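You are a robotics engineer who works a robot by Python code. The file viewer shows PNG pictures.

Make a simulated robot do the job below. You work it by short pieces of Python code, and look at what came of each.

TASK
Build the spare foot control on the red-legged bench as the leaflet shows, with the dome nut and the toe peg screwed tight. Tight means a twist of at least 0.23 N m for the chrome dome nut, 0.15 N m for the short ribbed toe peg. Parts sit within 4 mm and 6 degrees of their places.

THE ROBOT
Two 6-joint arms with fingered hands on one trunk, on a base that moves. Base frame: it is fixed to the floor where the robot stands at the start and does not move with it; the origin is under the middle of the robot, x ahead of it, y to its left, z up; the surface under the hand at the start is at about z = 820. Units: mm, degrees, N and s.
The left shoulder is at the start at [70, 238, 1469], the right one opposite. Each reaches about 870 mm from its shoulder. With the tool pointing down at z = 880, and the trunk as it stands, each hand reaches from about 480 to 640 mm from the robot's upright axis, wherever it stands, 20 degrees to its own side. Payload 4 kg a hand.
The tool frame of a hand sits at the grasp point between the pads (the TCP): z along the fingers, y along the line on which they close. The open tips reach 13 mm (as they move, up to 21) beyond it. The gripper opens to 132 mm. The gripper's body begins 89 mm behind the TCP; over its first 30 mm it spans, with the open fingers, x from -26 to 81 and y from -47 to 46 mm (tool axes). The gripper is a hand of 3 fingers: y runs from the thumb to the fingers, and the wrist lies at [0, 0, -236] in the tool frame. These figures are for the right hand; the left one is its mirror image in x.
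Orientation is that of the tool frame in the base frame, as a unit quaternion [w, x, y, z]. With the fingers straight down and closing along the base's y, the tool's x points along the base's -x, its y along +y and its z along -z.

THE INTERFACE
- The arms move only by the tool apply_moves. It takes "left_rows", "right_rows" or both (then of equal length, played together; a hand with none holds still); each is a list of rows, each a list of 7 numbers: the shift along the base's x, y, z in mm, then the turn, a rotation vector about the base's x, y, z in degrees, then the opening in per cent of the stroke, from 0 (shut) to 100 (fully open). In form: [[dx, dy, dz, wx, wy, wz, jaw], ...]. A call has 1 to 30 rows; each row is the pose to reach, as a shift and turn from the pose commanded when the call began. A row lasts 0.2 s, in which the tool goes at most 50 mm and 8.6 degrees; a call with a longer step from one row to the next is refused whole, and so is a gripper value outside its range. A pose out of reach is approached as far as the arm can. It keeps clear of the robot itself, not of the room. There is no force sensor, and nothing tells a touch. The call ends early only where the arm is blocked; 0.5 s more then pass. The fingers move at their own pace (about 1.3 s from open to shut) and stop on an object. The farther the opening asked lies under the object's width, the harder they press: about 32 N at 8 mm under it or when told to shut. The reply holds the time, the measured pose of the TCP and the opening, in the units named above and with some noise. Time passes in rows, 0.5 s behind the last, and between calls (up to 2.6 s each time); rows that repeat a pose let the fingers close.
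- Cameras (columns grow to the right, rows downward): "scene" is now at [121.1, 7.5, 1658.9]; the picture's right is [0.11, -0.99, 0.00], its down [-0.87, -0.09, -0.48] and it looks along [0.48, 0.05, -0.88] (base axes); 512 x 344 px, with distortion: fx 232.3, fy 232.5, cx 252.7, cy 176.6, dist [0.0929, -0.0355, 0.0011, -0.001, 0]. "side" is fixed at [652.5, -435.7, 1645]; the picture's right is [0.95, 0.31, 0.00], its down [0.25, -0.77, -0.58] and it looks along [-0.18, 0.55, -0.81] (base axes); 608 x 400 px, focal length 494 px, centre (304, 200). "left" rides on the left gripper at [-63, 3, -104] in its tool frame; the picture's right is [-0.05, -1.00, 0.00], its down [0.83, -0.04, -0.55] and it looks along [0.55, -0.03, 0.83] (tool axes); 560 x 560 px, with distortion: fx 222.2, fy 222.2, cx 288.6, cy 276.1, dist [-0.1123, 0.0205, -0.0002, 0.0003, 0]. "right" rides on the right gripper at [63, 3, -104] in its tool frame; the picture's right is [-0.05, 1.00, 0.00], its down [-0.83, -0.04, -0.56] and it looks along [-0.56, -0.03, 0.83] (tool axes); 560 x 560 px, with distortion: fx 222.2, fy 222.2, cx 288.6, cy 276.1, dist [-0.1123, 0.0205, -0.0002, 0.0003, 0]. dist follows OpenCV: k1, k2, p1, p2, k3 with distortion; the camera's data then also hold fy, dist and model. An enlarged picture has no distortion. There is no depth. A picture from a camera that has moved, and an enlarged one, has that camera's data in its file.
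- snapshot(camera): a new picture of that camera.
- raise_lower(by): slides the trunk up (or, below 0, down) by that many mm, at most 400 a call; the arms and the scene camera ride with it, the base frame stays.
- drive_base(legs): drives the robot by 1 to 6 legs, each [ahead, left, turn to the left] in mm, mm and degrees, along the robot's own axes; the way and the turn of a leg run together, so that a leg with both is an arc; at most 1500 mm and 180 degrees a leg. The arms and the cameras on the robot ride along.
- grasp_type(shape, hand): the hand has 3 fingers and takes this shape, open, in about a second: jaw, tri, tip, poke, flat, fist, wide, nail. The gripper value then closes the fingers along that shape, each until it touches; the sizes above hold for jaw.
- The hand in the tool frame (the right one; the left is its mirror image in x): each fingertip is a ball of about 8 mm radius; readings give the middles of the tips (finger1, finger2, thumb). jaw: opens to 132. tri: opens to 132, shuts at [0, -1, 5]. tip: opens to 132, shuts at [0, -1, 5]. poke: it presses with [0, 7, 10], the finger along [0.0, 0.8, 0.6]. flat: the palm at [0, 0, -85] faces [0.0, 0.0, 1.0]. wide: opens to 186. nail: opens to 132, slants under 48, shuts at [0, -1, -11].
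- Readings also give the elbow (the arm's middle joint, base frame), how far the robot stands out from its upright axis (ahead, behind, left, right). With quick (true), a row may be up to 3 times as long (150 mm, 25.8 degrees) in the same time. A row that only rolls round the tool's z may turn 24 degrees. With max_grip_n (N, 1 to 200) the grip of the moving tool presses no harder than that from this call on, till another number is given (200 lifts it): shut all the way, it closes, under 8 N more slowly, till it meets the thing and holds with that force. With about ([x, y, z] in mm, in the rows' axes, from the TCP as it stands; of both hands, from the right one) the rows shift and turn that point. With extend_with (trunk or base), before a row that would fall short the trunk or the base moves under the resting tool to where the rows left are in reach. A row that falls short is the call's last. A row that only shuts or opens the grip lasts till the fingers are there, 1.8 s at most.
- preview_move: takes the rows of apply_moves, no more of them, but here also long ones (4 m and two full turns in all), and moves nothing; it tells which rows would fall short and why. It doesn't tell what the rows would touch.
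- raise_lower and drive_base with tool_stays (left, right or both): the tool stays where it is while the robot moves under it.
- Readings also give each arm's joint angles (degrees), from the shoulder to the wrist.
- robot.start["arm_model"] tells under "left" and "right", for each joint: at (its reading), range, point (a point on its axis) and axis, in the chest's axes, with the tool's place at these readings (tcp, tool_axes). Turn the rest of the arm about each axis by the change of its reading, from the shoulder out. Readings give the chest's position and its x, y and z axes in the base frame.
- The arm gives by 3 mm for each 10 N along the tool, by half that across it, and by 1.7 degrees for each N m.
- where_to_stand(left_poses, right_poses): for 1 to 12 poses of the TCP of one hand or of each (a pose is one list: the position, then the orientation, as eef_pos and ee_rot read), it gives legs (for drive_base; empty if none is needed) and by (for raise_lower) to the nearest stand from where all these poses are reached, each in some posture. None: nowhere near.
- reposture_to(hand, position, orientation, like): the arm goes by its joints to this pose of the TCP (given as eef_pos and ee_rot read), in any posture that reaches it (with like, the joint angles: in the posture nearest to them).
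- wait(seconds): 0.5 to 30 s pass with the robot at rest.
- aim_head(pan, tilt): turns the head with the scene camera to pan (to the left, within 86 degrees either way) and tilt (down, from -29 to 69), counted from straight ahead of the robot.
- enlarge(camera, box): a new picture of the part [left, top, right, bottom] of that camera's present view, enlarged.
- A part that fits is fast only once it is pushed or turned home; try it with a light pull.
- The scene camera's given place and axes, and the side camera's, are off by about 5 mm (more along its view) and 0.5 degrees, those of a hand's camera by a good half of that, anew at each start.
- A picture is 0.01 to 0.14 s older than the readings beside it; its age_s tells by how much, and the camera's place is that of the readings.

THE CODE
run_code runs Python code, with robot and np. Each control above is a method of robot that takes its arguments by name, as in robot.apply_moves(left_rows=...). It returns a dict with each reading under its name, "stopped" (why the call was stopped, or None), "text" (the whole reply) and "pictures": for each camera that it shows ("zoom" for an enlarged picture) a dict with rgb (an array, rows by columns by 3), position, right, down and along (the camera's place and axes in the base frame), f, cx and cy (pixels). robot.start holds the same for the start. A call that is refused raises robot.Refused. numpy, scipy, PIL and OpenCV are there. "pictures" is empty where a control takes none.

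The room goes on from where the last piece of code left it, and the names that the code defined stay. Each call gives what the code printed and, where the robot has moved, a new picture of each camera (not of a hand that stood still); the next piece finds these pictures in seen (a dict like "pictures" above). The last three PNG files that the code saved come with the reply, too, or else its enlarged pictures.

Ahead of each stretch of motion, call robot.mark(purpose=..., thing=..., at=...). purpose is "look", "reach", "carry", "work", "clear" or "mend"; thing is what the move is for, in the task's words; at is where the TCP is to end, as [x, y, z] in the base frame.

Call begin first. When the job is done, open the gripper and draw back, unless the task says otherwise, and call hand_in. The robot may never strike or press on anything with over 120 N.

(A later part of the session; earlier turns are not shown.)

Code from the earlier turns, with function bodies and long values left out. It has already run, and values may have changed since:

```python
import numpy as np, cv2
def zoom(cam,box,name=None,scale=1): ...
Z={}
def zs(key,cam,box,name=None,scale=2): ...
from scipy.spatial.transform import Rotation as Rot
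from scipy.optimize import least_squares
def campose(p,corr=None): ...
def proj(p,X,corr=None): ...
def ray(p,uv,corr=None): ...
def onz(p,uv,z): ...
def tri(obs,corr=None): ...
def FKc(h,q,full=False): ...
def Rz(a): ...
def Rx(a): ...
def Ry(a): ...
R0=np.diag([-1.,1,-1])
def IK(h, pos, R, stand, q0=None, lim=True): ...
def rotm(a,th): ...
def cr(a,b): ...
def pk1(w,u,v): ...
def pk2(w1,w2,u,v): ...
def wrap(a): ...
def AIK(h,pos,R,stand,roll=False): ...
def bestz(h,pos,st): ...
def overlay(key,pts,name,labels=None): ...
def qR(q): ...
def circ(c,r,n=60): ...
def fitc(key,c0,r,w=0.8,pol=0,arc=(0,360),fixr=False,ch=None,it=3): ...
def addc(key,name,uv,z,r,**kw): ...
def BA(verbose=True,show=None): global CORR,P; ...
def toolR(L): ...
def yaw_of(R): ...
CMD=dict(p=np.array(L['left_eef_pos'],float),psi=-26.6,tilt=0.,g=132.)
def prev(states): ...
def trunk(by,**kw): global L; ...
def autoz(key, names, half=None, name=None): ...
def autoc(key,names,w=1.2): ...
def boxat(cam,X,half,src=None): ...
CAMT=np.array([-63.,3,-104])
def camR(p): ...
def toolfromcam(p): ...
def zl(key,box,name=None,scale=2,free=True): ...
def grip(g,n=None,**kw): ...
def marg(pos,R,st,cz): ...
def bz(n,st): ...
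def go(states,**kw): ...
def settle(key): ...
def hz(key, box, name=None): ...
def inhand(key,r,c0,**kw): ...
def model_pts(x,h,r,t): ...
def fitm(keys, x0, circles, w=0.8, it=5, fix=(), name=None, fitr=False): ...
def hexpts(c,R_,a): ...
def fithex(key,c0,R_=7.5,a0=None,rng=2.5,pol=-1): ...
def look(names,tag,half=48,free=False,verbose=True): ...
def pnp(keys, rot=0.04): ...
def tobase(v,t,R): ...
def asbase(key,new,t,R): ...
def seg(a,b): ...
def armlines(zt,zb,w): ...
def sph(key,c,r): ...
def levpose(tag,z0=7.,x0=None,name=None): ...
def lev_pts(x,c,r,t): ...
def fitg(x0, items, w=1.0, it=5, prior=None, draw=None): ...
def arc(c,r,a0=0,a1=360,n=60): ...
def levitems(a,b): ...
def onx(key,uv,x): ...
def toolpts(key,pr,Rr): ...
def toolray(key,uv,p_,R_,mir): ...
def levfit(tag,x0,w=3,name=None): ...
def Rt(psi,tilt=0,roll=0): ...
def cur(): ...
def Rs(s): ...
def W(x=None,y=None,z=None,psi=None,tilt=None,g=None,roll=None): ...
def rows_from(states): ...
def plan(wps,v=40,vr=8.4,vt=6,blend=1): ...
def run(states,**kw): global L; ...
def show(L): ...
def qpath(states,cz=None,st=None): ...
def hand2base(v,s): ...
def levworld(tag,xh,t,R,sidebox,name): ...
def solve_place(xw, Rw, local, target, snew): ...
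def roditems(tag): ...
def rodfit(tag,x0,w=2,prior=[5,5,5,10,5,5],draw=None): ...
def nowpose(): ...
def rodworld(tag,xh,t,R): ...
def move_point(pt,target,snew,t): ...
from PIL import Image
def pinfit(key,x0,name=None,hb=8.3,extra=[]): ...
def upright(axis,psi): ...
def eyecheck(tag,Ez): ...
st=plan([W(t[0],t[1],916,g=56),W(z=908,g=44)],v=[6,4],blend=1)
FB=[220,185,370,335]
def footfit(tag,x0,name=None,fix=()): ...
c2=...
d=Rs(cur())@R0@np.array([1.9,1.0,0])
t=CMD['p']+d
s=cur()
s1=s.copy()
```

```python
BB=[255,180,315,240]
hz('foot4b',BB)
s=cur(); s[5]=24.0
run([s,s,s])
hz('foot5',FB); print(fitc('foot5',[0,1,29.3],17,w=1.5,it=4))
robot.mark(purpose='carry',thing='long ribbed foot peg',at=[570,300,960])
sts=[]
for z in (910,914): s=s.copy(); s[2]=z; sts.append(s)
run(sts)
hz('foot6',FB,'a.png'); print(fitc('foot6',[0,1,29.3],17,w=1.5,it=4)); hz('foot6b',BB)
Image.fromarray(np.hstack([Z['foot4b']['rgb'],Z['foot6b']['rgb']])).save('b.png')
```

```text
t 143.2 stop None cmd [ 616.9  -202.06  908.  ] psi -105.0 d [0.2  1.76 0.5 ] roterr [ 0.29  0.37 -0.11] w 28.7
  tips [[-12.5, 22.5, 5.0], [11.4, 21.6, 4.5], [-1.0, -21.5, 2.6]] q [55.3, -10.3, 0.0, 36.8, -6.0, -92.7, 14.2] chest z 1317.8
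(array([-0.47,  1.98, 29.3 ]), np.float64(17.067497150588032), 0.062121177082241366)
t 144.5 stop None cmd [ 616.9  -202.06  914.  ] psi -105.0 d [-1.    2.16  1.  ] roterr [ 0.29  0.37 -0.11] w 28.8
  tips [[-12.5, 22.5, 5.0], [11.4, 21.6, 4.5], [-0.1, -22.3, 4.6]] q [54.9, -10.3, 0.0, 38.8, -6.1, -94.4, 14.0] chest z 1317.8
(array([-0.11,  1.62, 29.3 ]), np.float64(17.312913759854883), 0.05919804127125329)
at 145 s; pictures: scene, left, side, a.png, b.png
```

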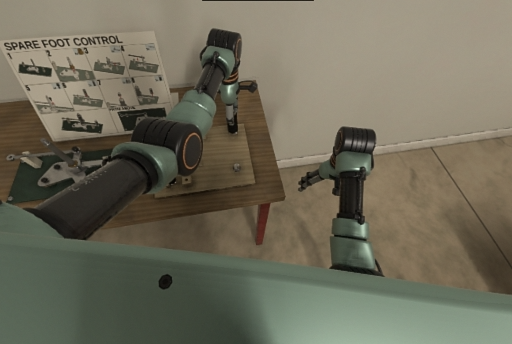

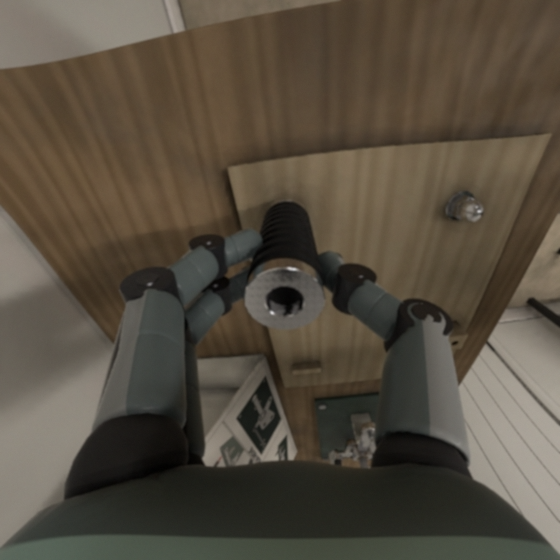

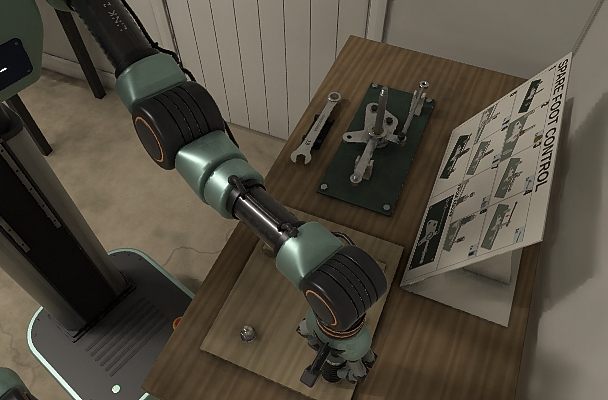

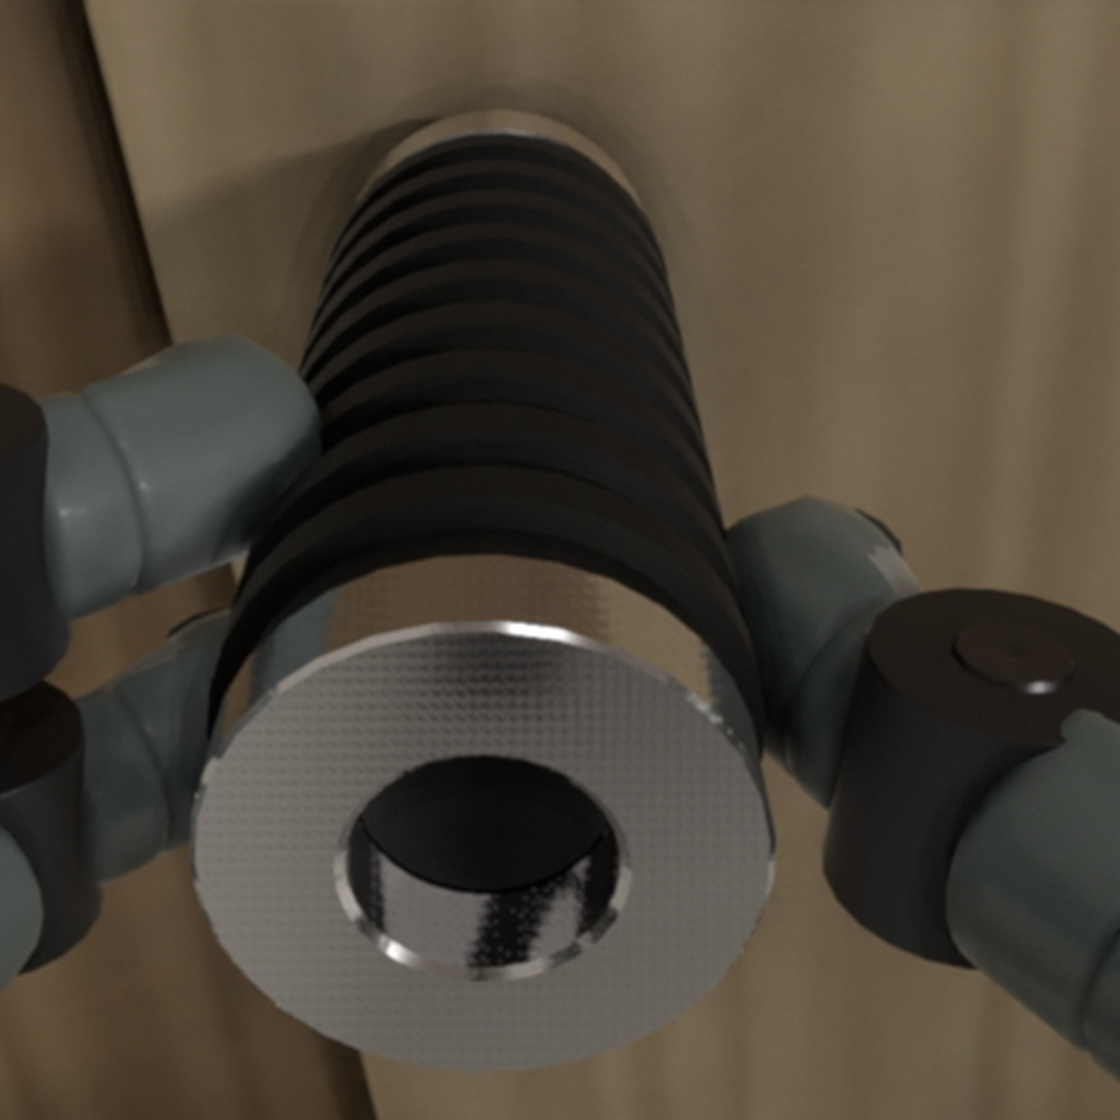

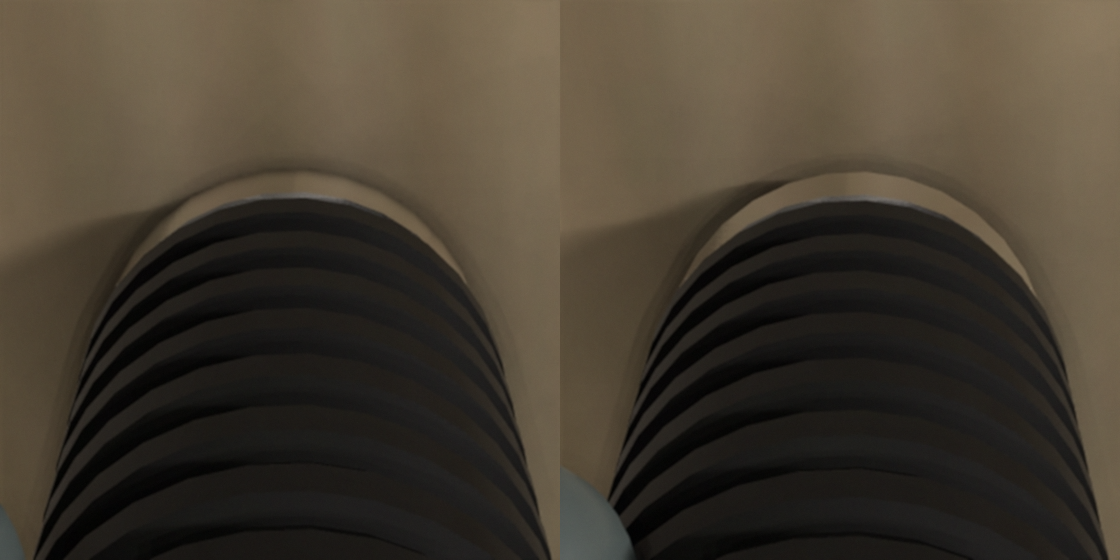

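```python
trunk(172)
s=np.array([0,0,0,-105,0,24,0.]); t=np.array([569.9,300.2,0])-hand2base([0,0.8,0],s)
st=plan([W(612,60,1082),W(578,255,1096),W(t[0],t[1]-6,1093),W(t[0],t[1],1087)],v=[42,42,22,5],blend=2.5)
q=qpath(st); print(np.round(np.c_[st[:,:3],q],0))
hz('foot7',FB); print(fitc('foot7',[0,1.6,29.3],17,w=1.5,it=4)); hz('foot7b',BB)
Image.fromarray(np.hstack([Z['foot4b']['rgb'],Z['foot7b']['rgb']])).save('b.png')
```

```text
t 147.3 stop None cmd [ 616.9  -202.06 1086.  ] psi -105.0 d [-0.4   2.16  0.  ] roterr [ 0.29  0.37 -0.11] w 28.8
  tips [[-12.5, 22.5, 5.0], [11.4, 21.6, 4.5], [-0.1, -22.3, 4.6]] q [55.0, -10.3, 0.0, 38.5, -6.0, -94.2, 14.0] chest z 1489.4
[[ 617. -193. 1086.   55.   -9.    0.   38.   -5.  -94.   14.   13.]
 [ 616. -171. 1086.   51.   -8.    0.   46.   -5.  -97.   12.   15.]
 [ 616. -136. 1085.   46.   -5.    0.   54.   -3. -101.    9.   14.]
 [ 615.  -96. 1084.   42.   -1.    0.   61.   -0. -104.    7.   11.]
 [ 614.  -56. 1084.   39.    4.    0.   67.    3. -106.    5.    9.]
 [ 613.  -17. 1083.   36.    9.    0.   71.    7. -107.    3.    8.]
 [ 612.   23. 1083.   34.   14.    0.   74.   12. -108.    2.    7.]
 [ 610.   63. 1083.   31.   19.    0.   76.   17. -108.    1.    7.]
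 [ 605.  102. 1085.   28.   25.    0.   78.   23. -108.    1.    7.]
 [ 598.  141. 1088.   25.   31.    0.   80.   29. -107.    1.    8.]
 [ 591.  180. 1091.   22.   38.    0.   82.   36. -105.    1.   10.]
 [ 584.  218. 1093.   18.   44.    0.   82.   43. -103.    0.   12.]
 [ 578.  250. 1094.   15.   50.    0.   81.   48. -100.   -1.   15.]
 [ 573.  275. 1094.   12.   54.    0.   80.   52.  -97.   -2.   18.]
 [ 571.  290. 1092.   11.   56.    0.   79.   55.  -95.   -3.   20.]
 [ 569.  297. 1090.   10.   57.    0.   79.   56.  -94.   -3.   21.]
 [ 569.  300. 1088.   10.   57.    0.   78.   56.  -93.   -4.   22.]
 [ 569.  300. 1087.   10.   57.    0.   78.   56.  -93.   -4.   22.]]
(array([-0.49,  1.66, 29.3 ]), np.float64(17.091136118158918), 0.07085481845209358)
at 147 s; pictures: scene, right, left, side, b.png
```

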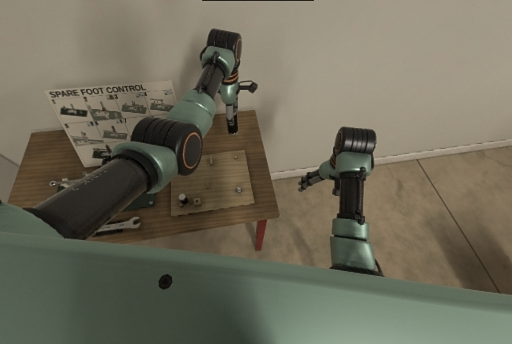

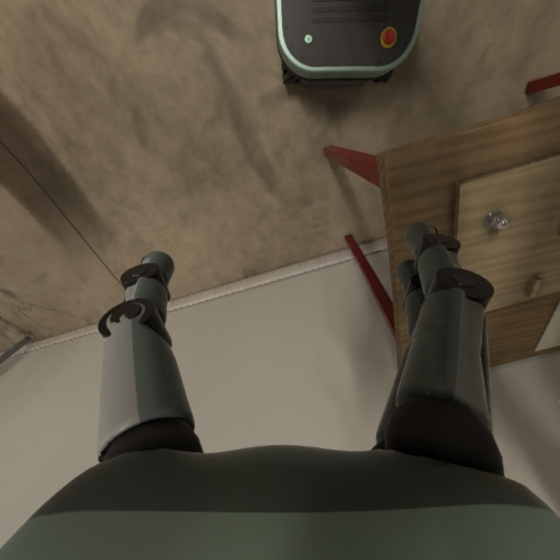

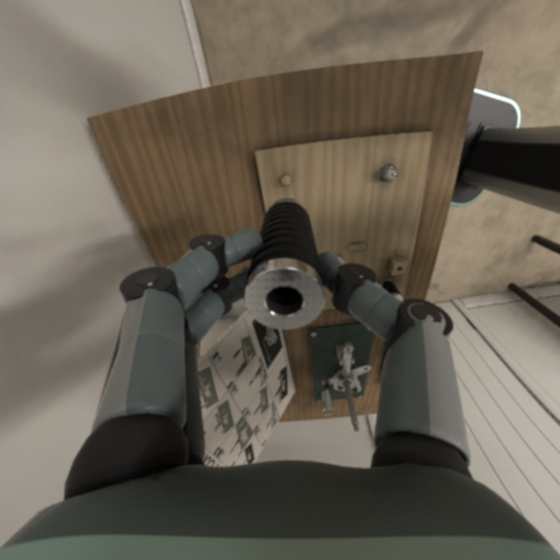

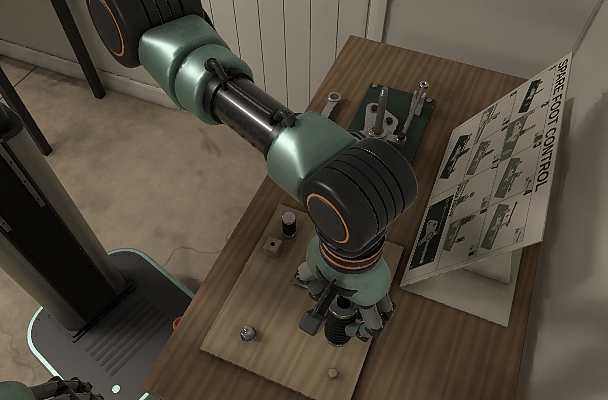

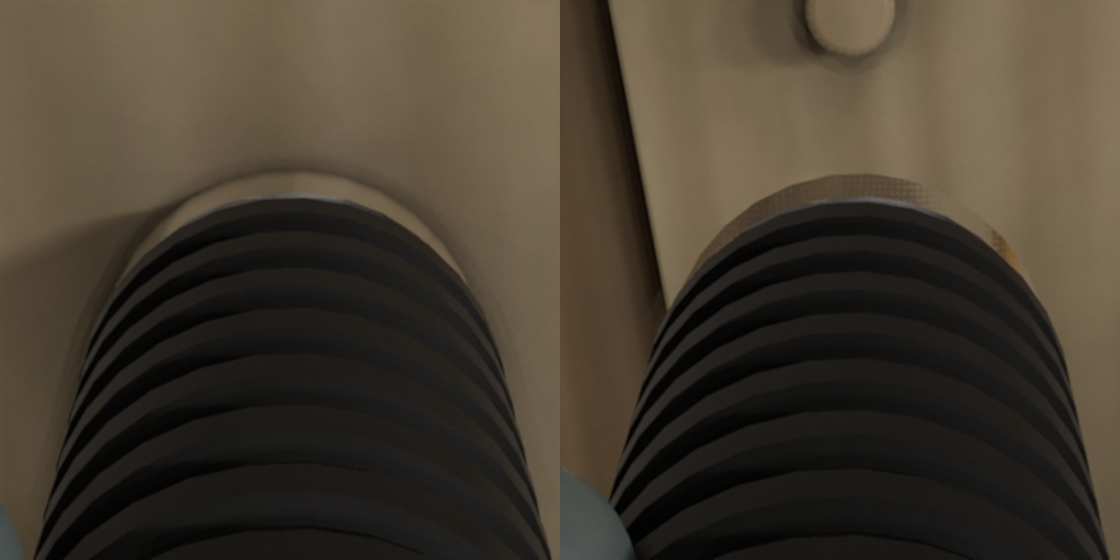

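```python
go(st)
hz('foot8',FB); print(fitc('foot8',[0,1.6,29.3],17,w=1.5,it=4)); hz('foot8b',BB,'a.png')
zs('footS2','side',boxat('side',P['post']+[0,0,5],32),'b.png')
zs('footC2','scene',boxat('scene',P['post']+[0,0,5],24),'c.png')
```

```text
t 151.1 stop None cmd [ 569.13  300.41 1087.  ] psi -105.0 d [-1.23  3.59  1.2 ] roterr [ 0.13  0.39 -0.11] w 28.4
  tips [[-12.5, 22.5, 5.0], [11.4, 21.6, 4.5], [-0.1, -22.3, 4.6]] q [8.7, 58.1, 0.0, 79.5, 57.1, -93.3, -2.9] chest z 1489.9
(array([-0.13,  1.36, 29.3 ]), np.float64(17.080379432677063), 0.07018236021442889)
at 151 s; pictures: scene, left, side, a.png, b.png, c.png
```

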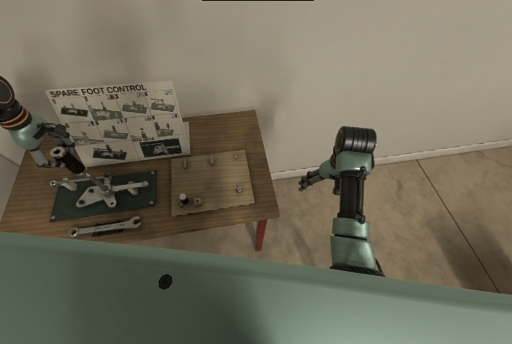

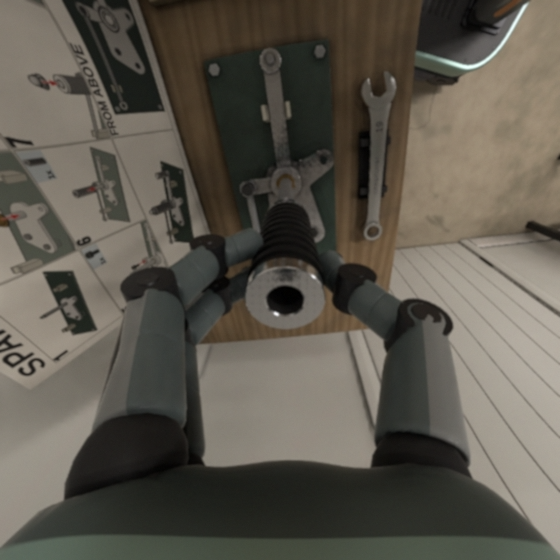

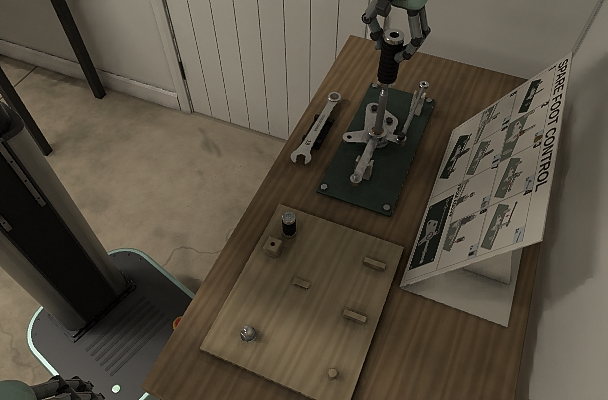

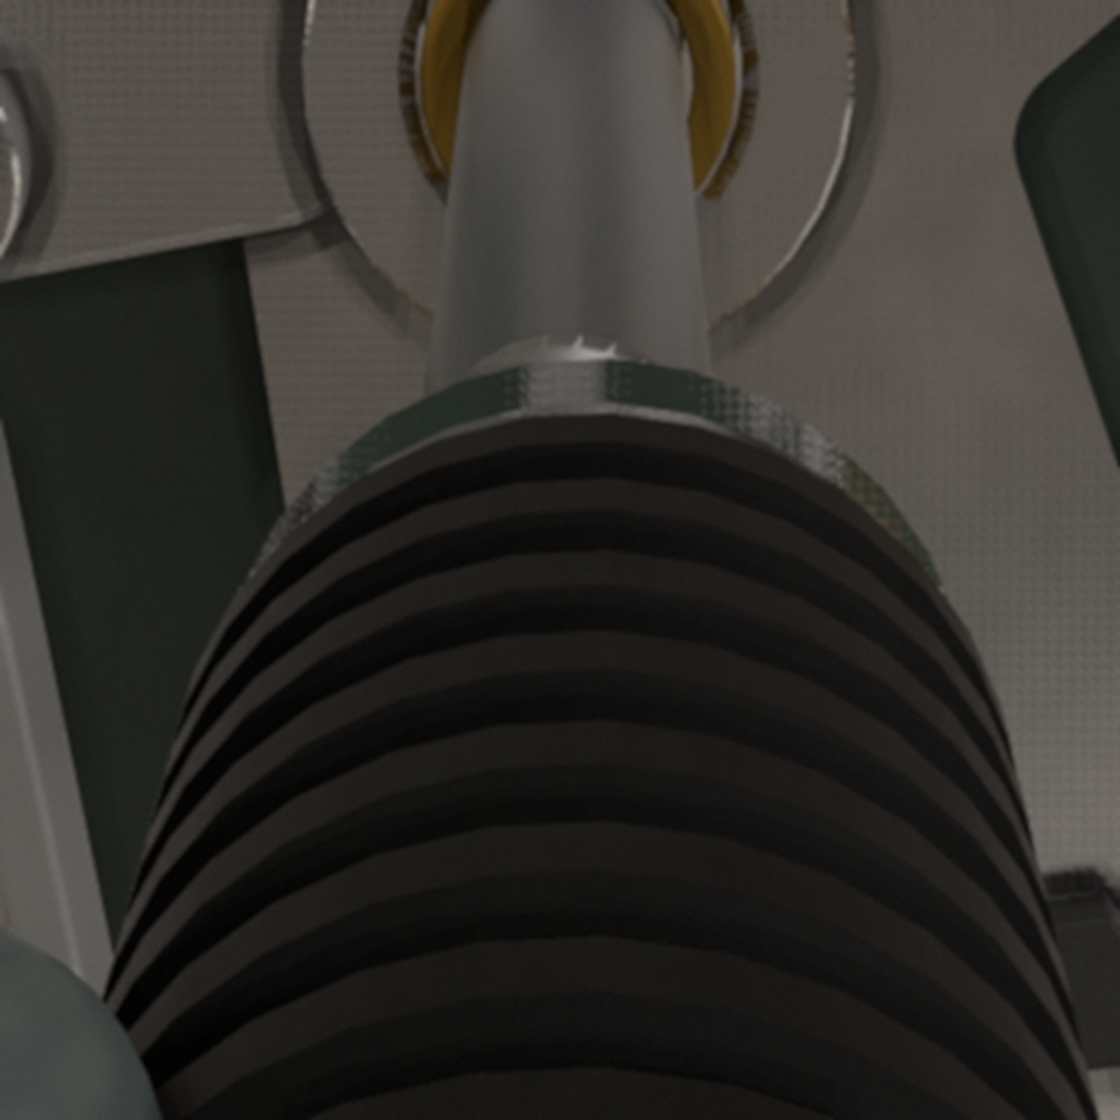

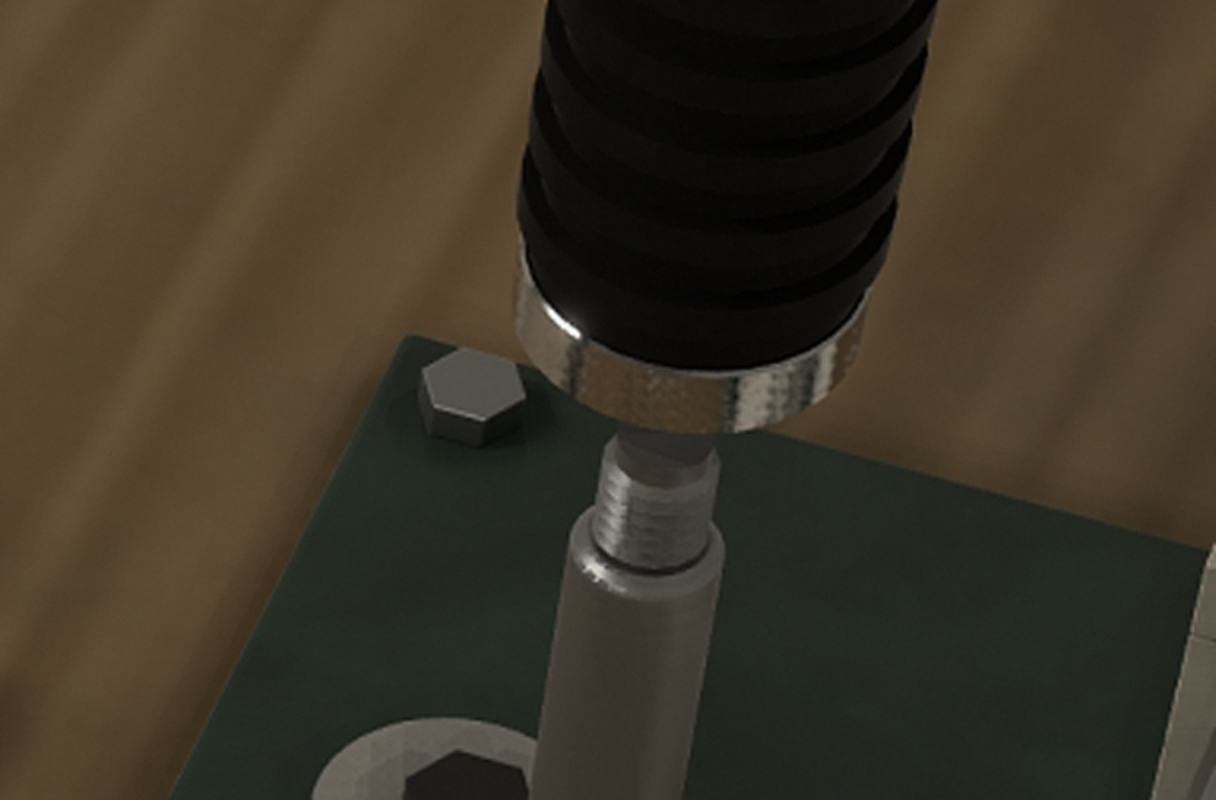

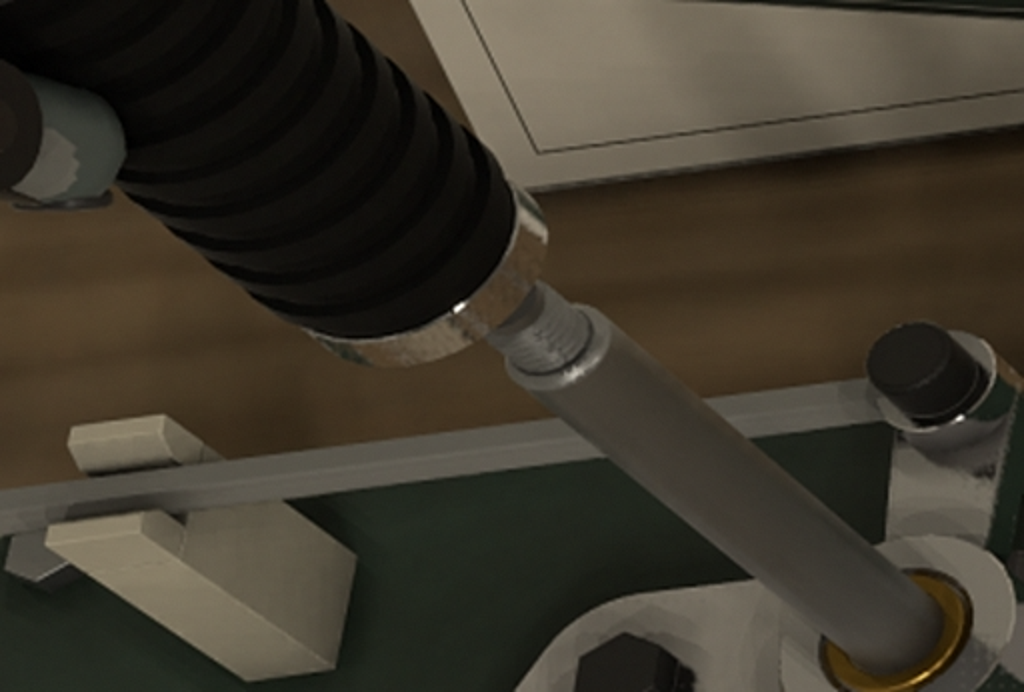

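```python
R=nowpose(); t=CMD['p'].copy()
hz('hub8',[262,158,312,208]); asbase('hub8','hub8B',t,R); asbase('foot8b','foot8bB',t,R); asbase('foot8','foot8B',t,R)
ch,rh,e=fitc('hub8B',[570,297,882.3],19.3,w=3,it=6,arc=(130,400)); print('hub',ch,rh,e)
cb,rb,e=fitc('hub8B',[ch[0],ch[1],884],11,w=1,it=4,arc=(130,400),ch=[1,0,-1]); print('bush',cb,rb,e)
overlay('hub8B',[circ(ch,rh),circ(cb,rb)],'a.png')
p=Z['foot8bB']
c,r,e=fitc('foot8bB',onz(p,(588,360),1012)+[4.4,16.4,0],17,w=0.5,arc=(-160,-50),fixr=True); print('peg bottom',c,e)
print('peg top',fitc('foot8B',t+R@R0@[0,1.4,29.3],17,w=1))
print('shoulder',onz(p,(572,338),985.8)+[2,7.5,0])
for key,ups,upb,arcs in (('footS2',(647,548),(690,312),(-170,-10)),('footC2',(559,346),(424,262),(-215,-50))):
    p=Z[key]
    c0,r0,e0=fitc(key,onz(p,ups,985.8),7.8,w=1,arc=arcs,fixr=True)
    outs=[]
    for zz in (1010,1012,1014):
        c,r,e=fitc(key,onz(p,upb,zz),17,w=1.5,arc=arcs,fixr=True,it=5); print(key,zz,c-c0,e,e0); outs.append(circ(c,17))
    overlay(key,[circ(c0,7.8),outs[1]],'b.png' if key=='footS2' else 'c.png')
```

```text
hub [569.67 297.23 882.3 ] 19.80856663761296 0.08996820684238736
bush [569.64 296.62 884.  ] 11.34766215459427 0.019080441247191982
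peg bottom [ 569.68  300.33 1012.  ] 0.05319888416835568
peg top (array([ 570.54,  300.18, 1116.29]), np.float64(17.07946736274497), 0.0739950297123168)
shoulder [570.24 296.56 985.8 ]
footS2 1010 [-0.85  6.75 24.2 ] 0.07651293032253875 0.07560405019350802
footS2 1012 [-0.59  4.46 26.2 ] 0.07515207110262986 0.07560405019350802
footS2 1014 [-0.3   2.17 28.2 ] 0.06942036575735447 0.07560405019350802
footC2 1010 [ 1.52  5.22 24.2 ] 0.14178348090161758 0.1426151723322907
footC2 1012 [ 0.04  4.   26.2 ] 0.12729057965949753 0.1426151723322907
footC2 1014 [-1.44  2.78 28.2 ] 0.12269376522660559 0.1426151723322907
at 151 s; pictures: a.png, b.png, c.png
```

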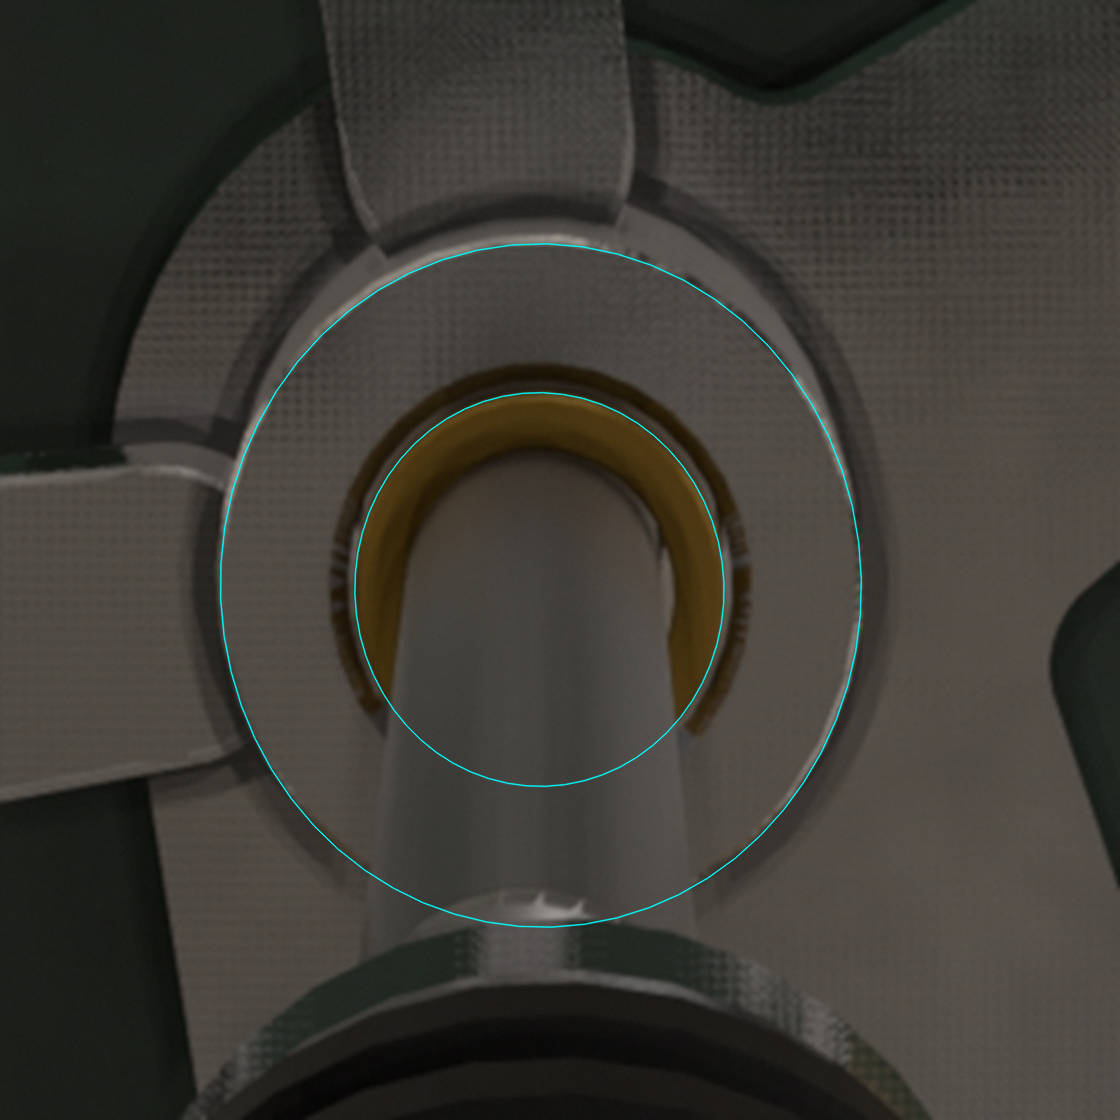

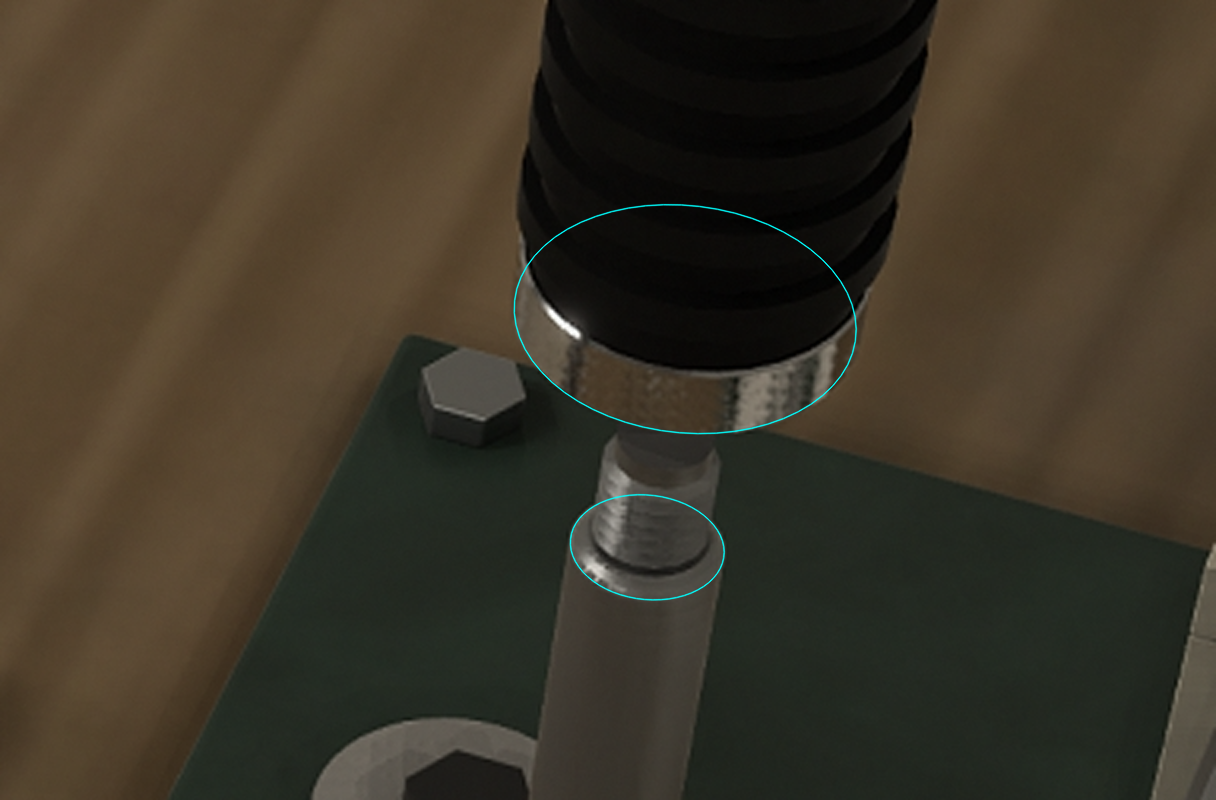

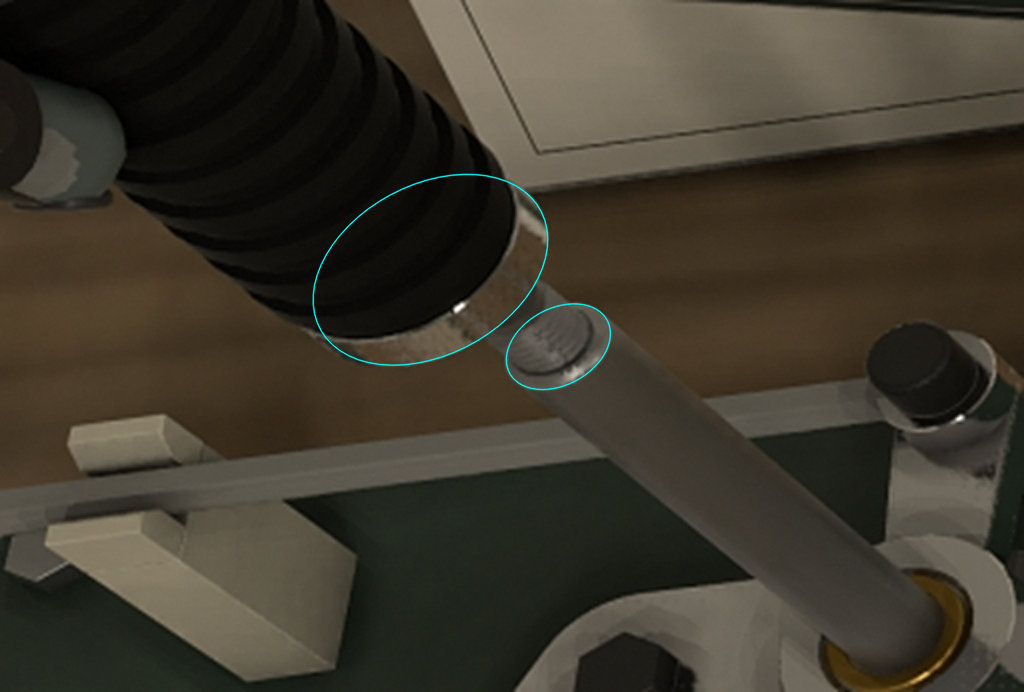

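```python
keys=look(['bNR','bFR','bhole'],'p10',half=24); tt=pnp(keys)
zl('stud2',boxat('left',P['stud']-[0,0,6],18),'a.png',free=False); Z['stud2']['position']=tt+Z['stud2']['R']@CAMT
FT=R0.T@R.T@(np.array([570.54,300.18,1116.3])-t); FBt=R0.T@R.T@(np.array([569.75,300.3,1012.3])-t); print(FT,FBt)
dR=R@Rs(cur()).T; print(Rot.from_matrix(dR).as_rotvec(degrees=True))
a=(FT-FBt)/np.linalg.norm(FT-FBt)
so=least_squares(lambda x:(dR@Rt(-105,x[0],x[1])@R0@a)[:2],[0,0]); print(so.x)
sn=cur(); sn[4],sn[6]=so.x
pn=move_point(np.array([569.75,300.3,1012.3]),[570.1,297.0,1003.5],sn,t); print(pn)
go(plan([W(pn[0],pn[1],pn[2]+4,None,sn[4],None,sn[6]),W(*pn)],v=[3,3],blend=0.5))
def pegcheck(tag,zb):
    zs(tag+'S','side',boxat('side',[570,300,zb-8],32)); zs(tag+'C','scene',boxat('scene',[570,300,zb-8],24))
    res={}
    for key,ref,up,arcs in ((tag+'S','footS2',(647,548),(-170,-10)),(tag+'C','footC2',(559,346),(-215,-50))):
        c0,_,_=fitc(ref,onz(Z[ref],up,985.8),7.8,w=1,arc=arcs,fixr=True)
        for zz in (zb-1,zb+1):
            c,r,e=fitc(key,[c0[0],c0[1],zz],17,w=2.5,arc=arcs,fixr=True,it=6); res[key[-1],zz-zb]=c-c0; print(key,zz,c-c0,round(e,2))
        overlay(key,[circ(c0,7.8),circ(c,17)],'b.png' if key[-1]=='S' else 'c.png')
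    A=(res['S',1]-res['S',-1]-res['C',1]+res['C',-1])[:2]/2; b=(res['S',1]+res['S',-1]-res['C',1]-res['C',-1])[:2]/2
    k=-(A@b)/(A@A); m=(res['S',1]+res['S',-1])/2+k*(res['S',1]-res['S',-1])/2; m2=(res['C',1]+res['C',-1])/2+k*(res['C',1]-res['C',-1])/2
    print('offset',m[:2],m2[:2],'z',zb+k)
pegcheck('f9',1003.8)
```

```text
bNR [-1.28 -0.41  0.  ] a -4.8 R 6.95 s 352
bFR [-0.9  -0.61  0.  ] a -4.5 R 6.98 s 369
bhole [-1.26 -0.2   0.  ] r 5.43 e 0.04
pnp tcp [ 569.1   304.05 1087.56] minus cmd [-0.02  3.64  0.56] rot [-0.    0.01  0.01] res mm [-0.01 -0.12  0.06  0.06 -0.04  0.04]
[-0.11  1.31 29.31] [ -0.15   0.91 -74.7 ]
[-0.01  0.23 -0.08]
[0.05 0.44]
[ 568.91  297.19 1078.19]
t 152.8 stop None cmd [ 568.91  297.19 1078.19] psi -105.0 d [1.29 2.01 1.01] roterr [ 0.16  0.51 -0.11] w 28.4
  tips [[-12.5, 22.5, 5.0], [11.4, 21.6, 4.5], [-0.1, -22.3, 4.6]] q [8.6, 56.8, 0.0, 79.4, 55.8, -92.5, -2.9] chest z 1489.9
f9S 1002.8 [ 0.62 -0.16 17.  ] 0.09
f9S 1004.8 [ 0.88 -2.4  19.  ] 0.08
f9C 1002.8 [ 1.59 -0.96 17.  ] 0.17
f9C 1004.8 [ 0.14 -2.14 19.  ] 0.17
offset [ 0.78 -1.55] [ 0.69 -1.69] z 1004.0363773667884
at 153 s; pictures: scene, left, side, a.png, b.png, c.png
```

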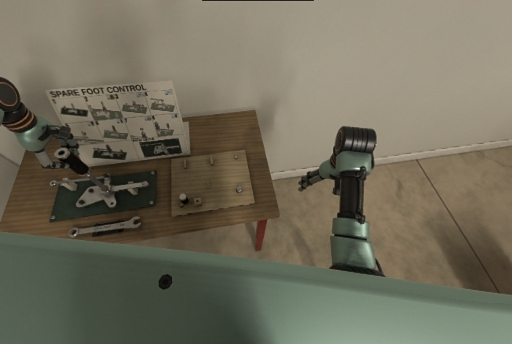

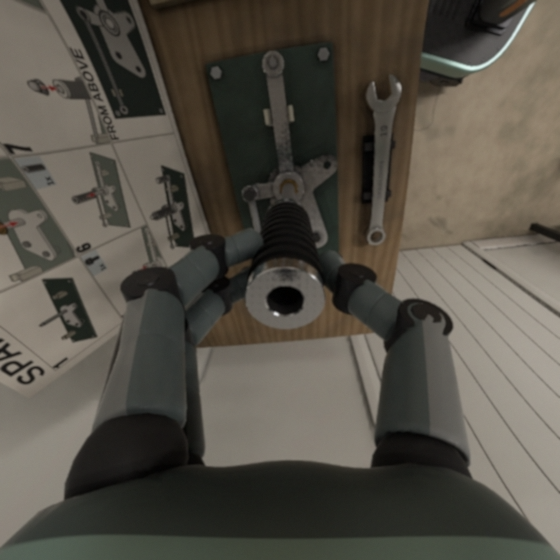

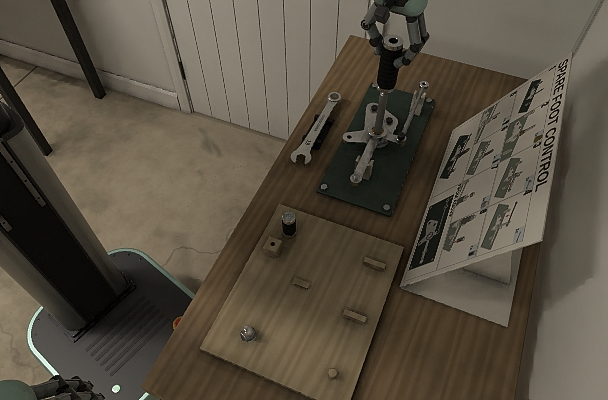

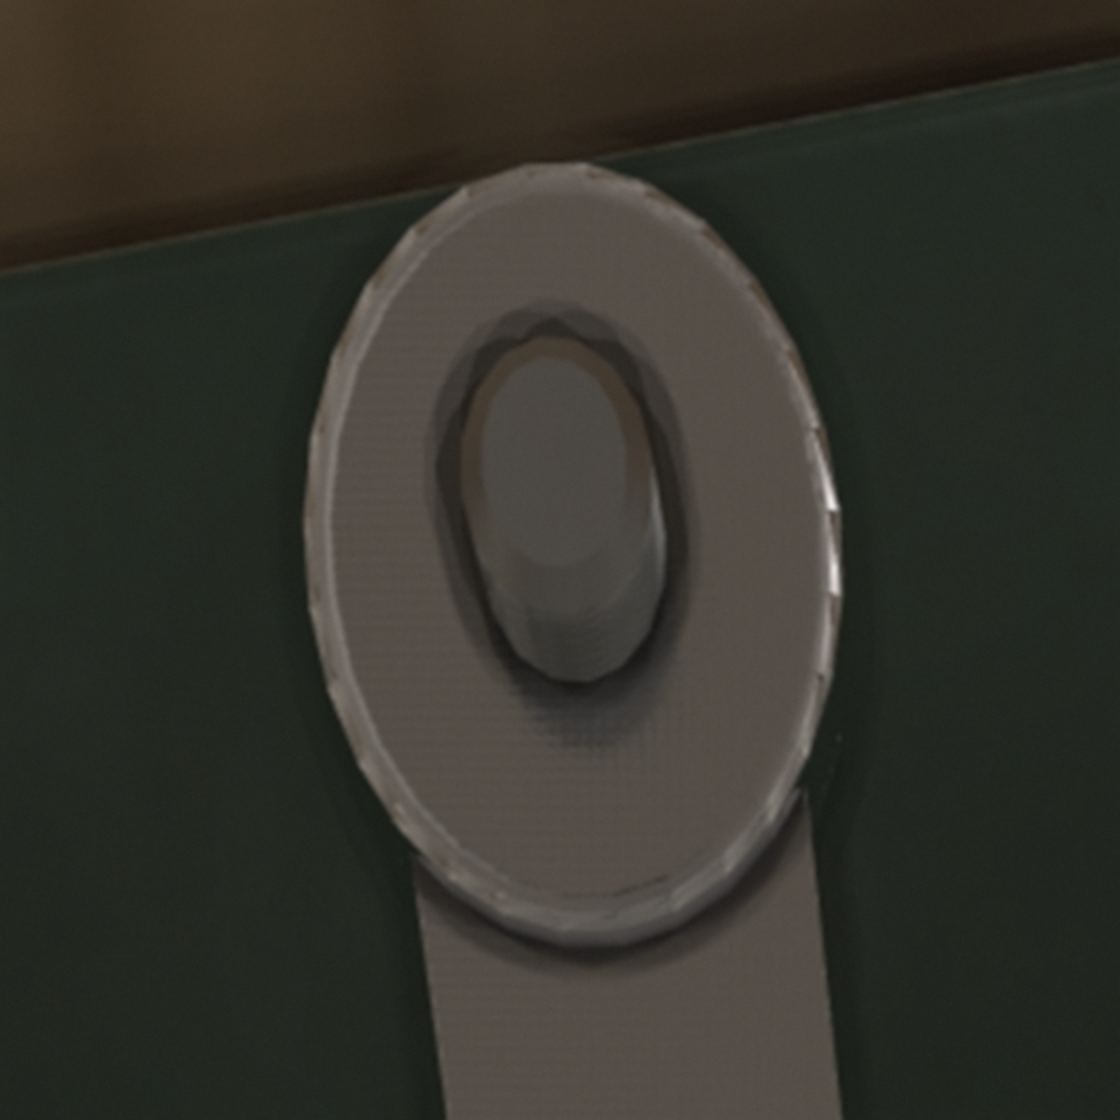

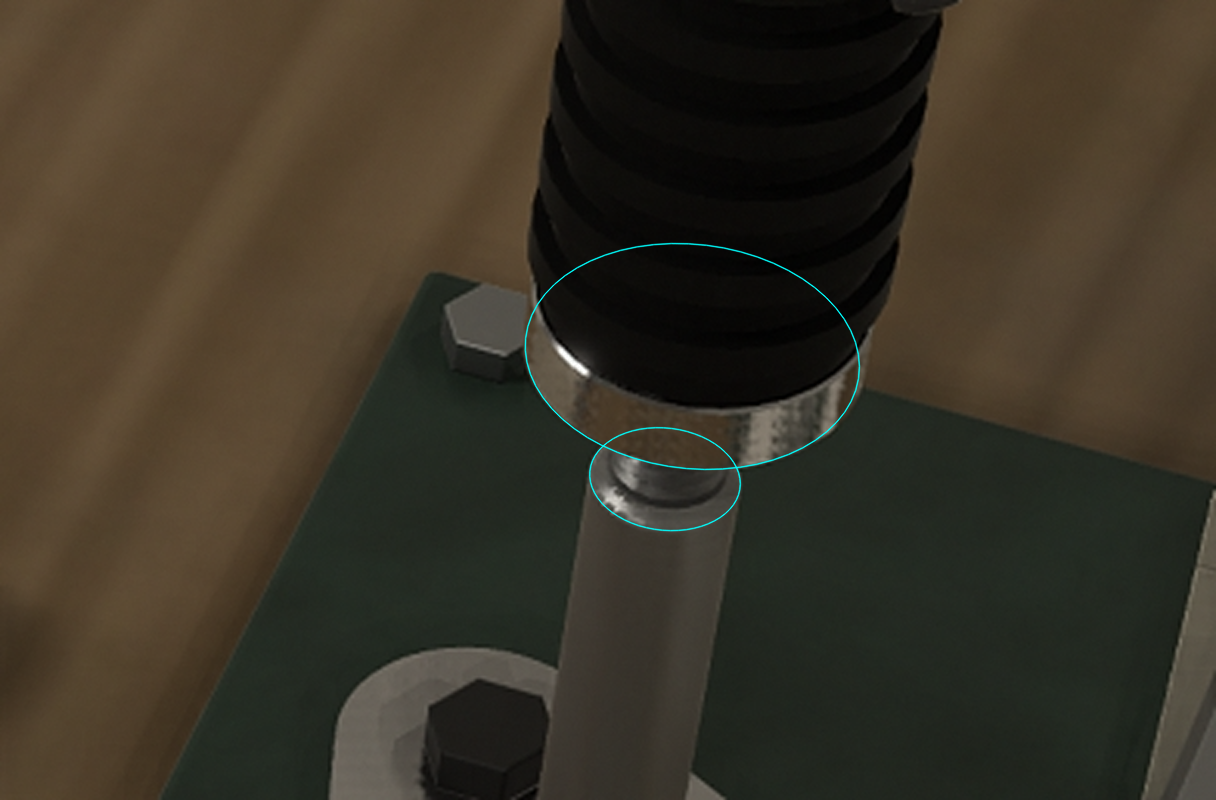

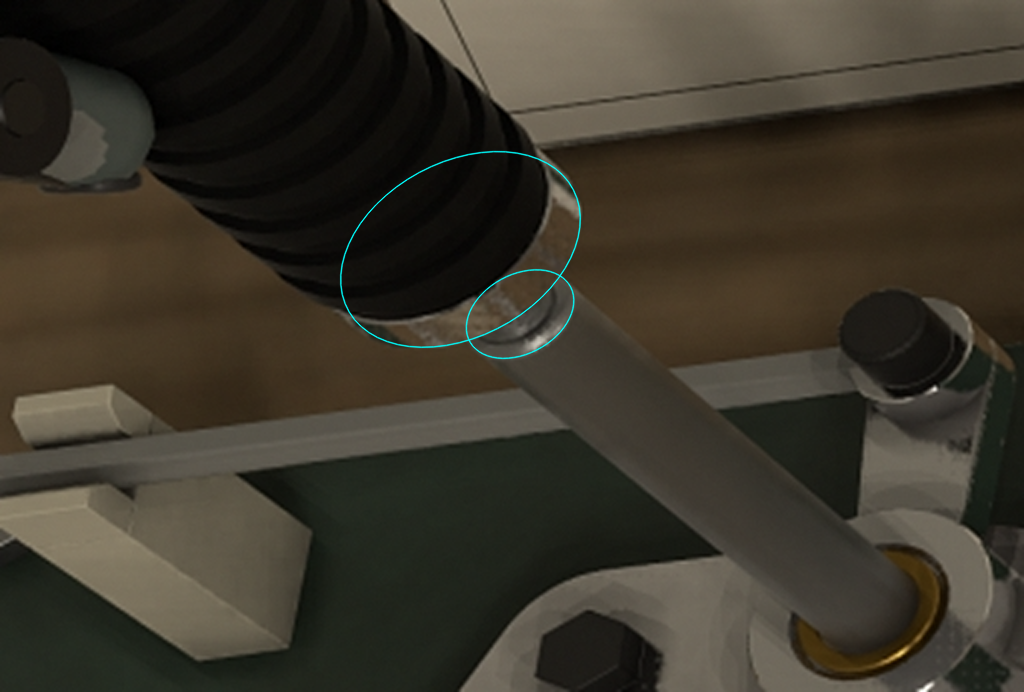

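```python
t=CMD['p']+[-0.7,1.45,0]
go(plan([W(t[0],t[1],t[2]-3),W(z=t[2]-13.5)],v=[3,4],blend=0.5))
pegcheck('f10',990.5)
hz('foot10',FB); print(fitc('foot10',[0,1.6,29.3],17,w=1.5,it=4))
```

```text
t 154.1 stop None cmd [ 568.21  298.64 1064.69] psi -105.0 d [0.49 2.96 0.91] roterr [ 0.16  0.51 -0.11] w 28.5
  tips [[-12.5, 22.5, 5.0], [12.1, 20.8, 4.9], [-0.1, -22.3, 4.6]] q [8.3, 55.6, 0.0, 77.9, 54.6, -91.2, -4.0] chest z 1489.9
f10S 989.5 [-0.47  1.11  3.7 ] 0.07
f10S 991.5 [-0.21 -1.09  5.7 ] 0.07
f10C 989.5 [0.07 0.75 3.7 ] 0.1
f10C 991.5 [-1.36 -0.42  5.7 ] 0.09
offset [-0.39  0.39] [-0.4   0.36] z 990.1580485208542
(array([ 0.29,  1.33, 29.3 ]), np.float64(17.344672264527997), 0.051522742724566625)
at 154 s; pictures: scene, left, side, b.png, c.png
```

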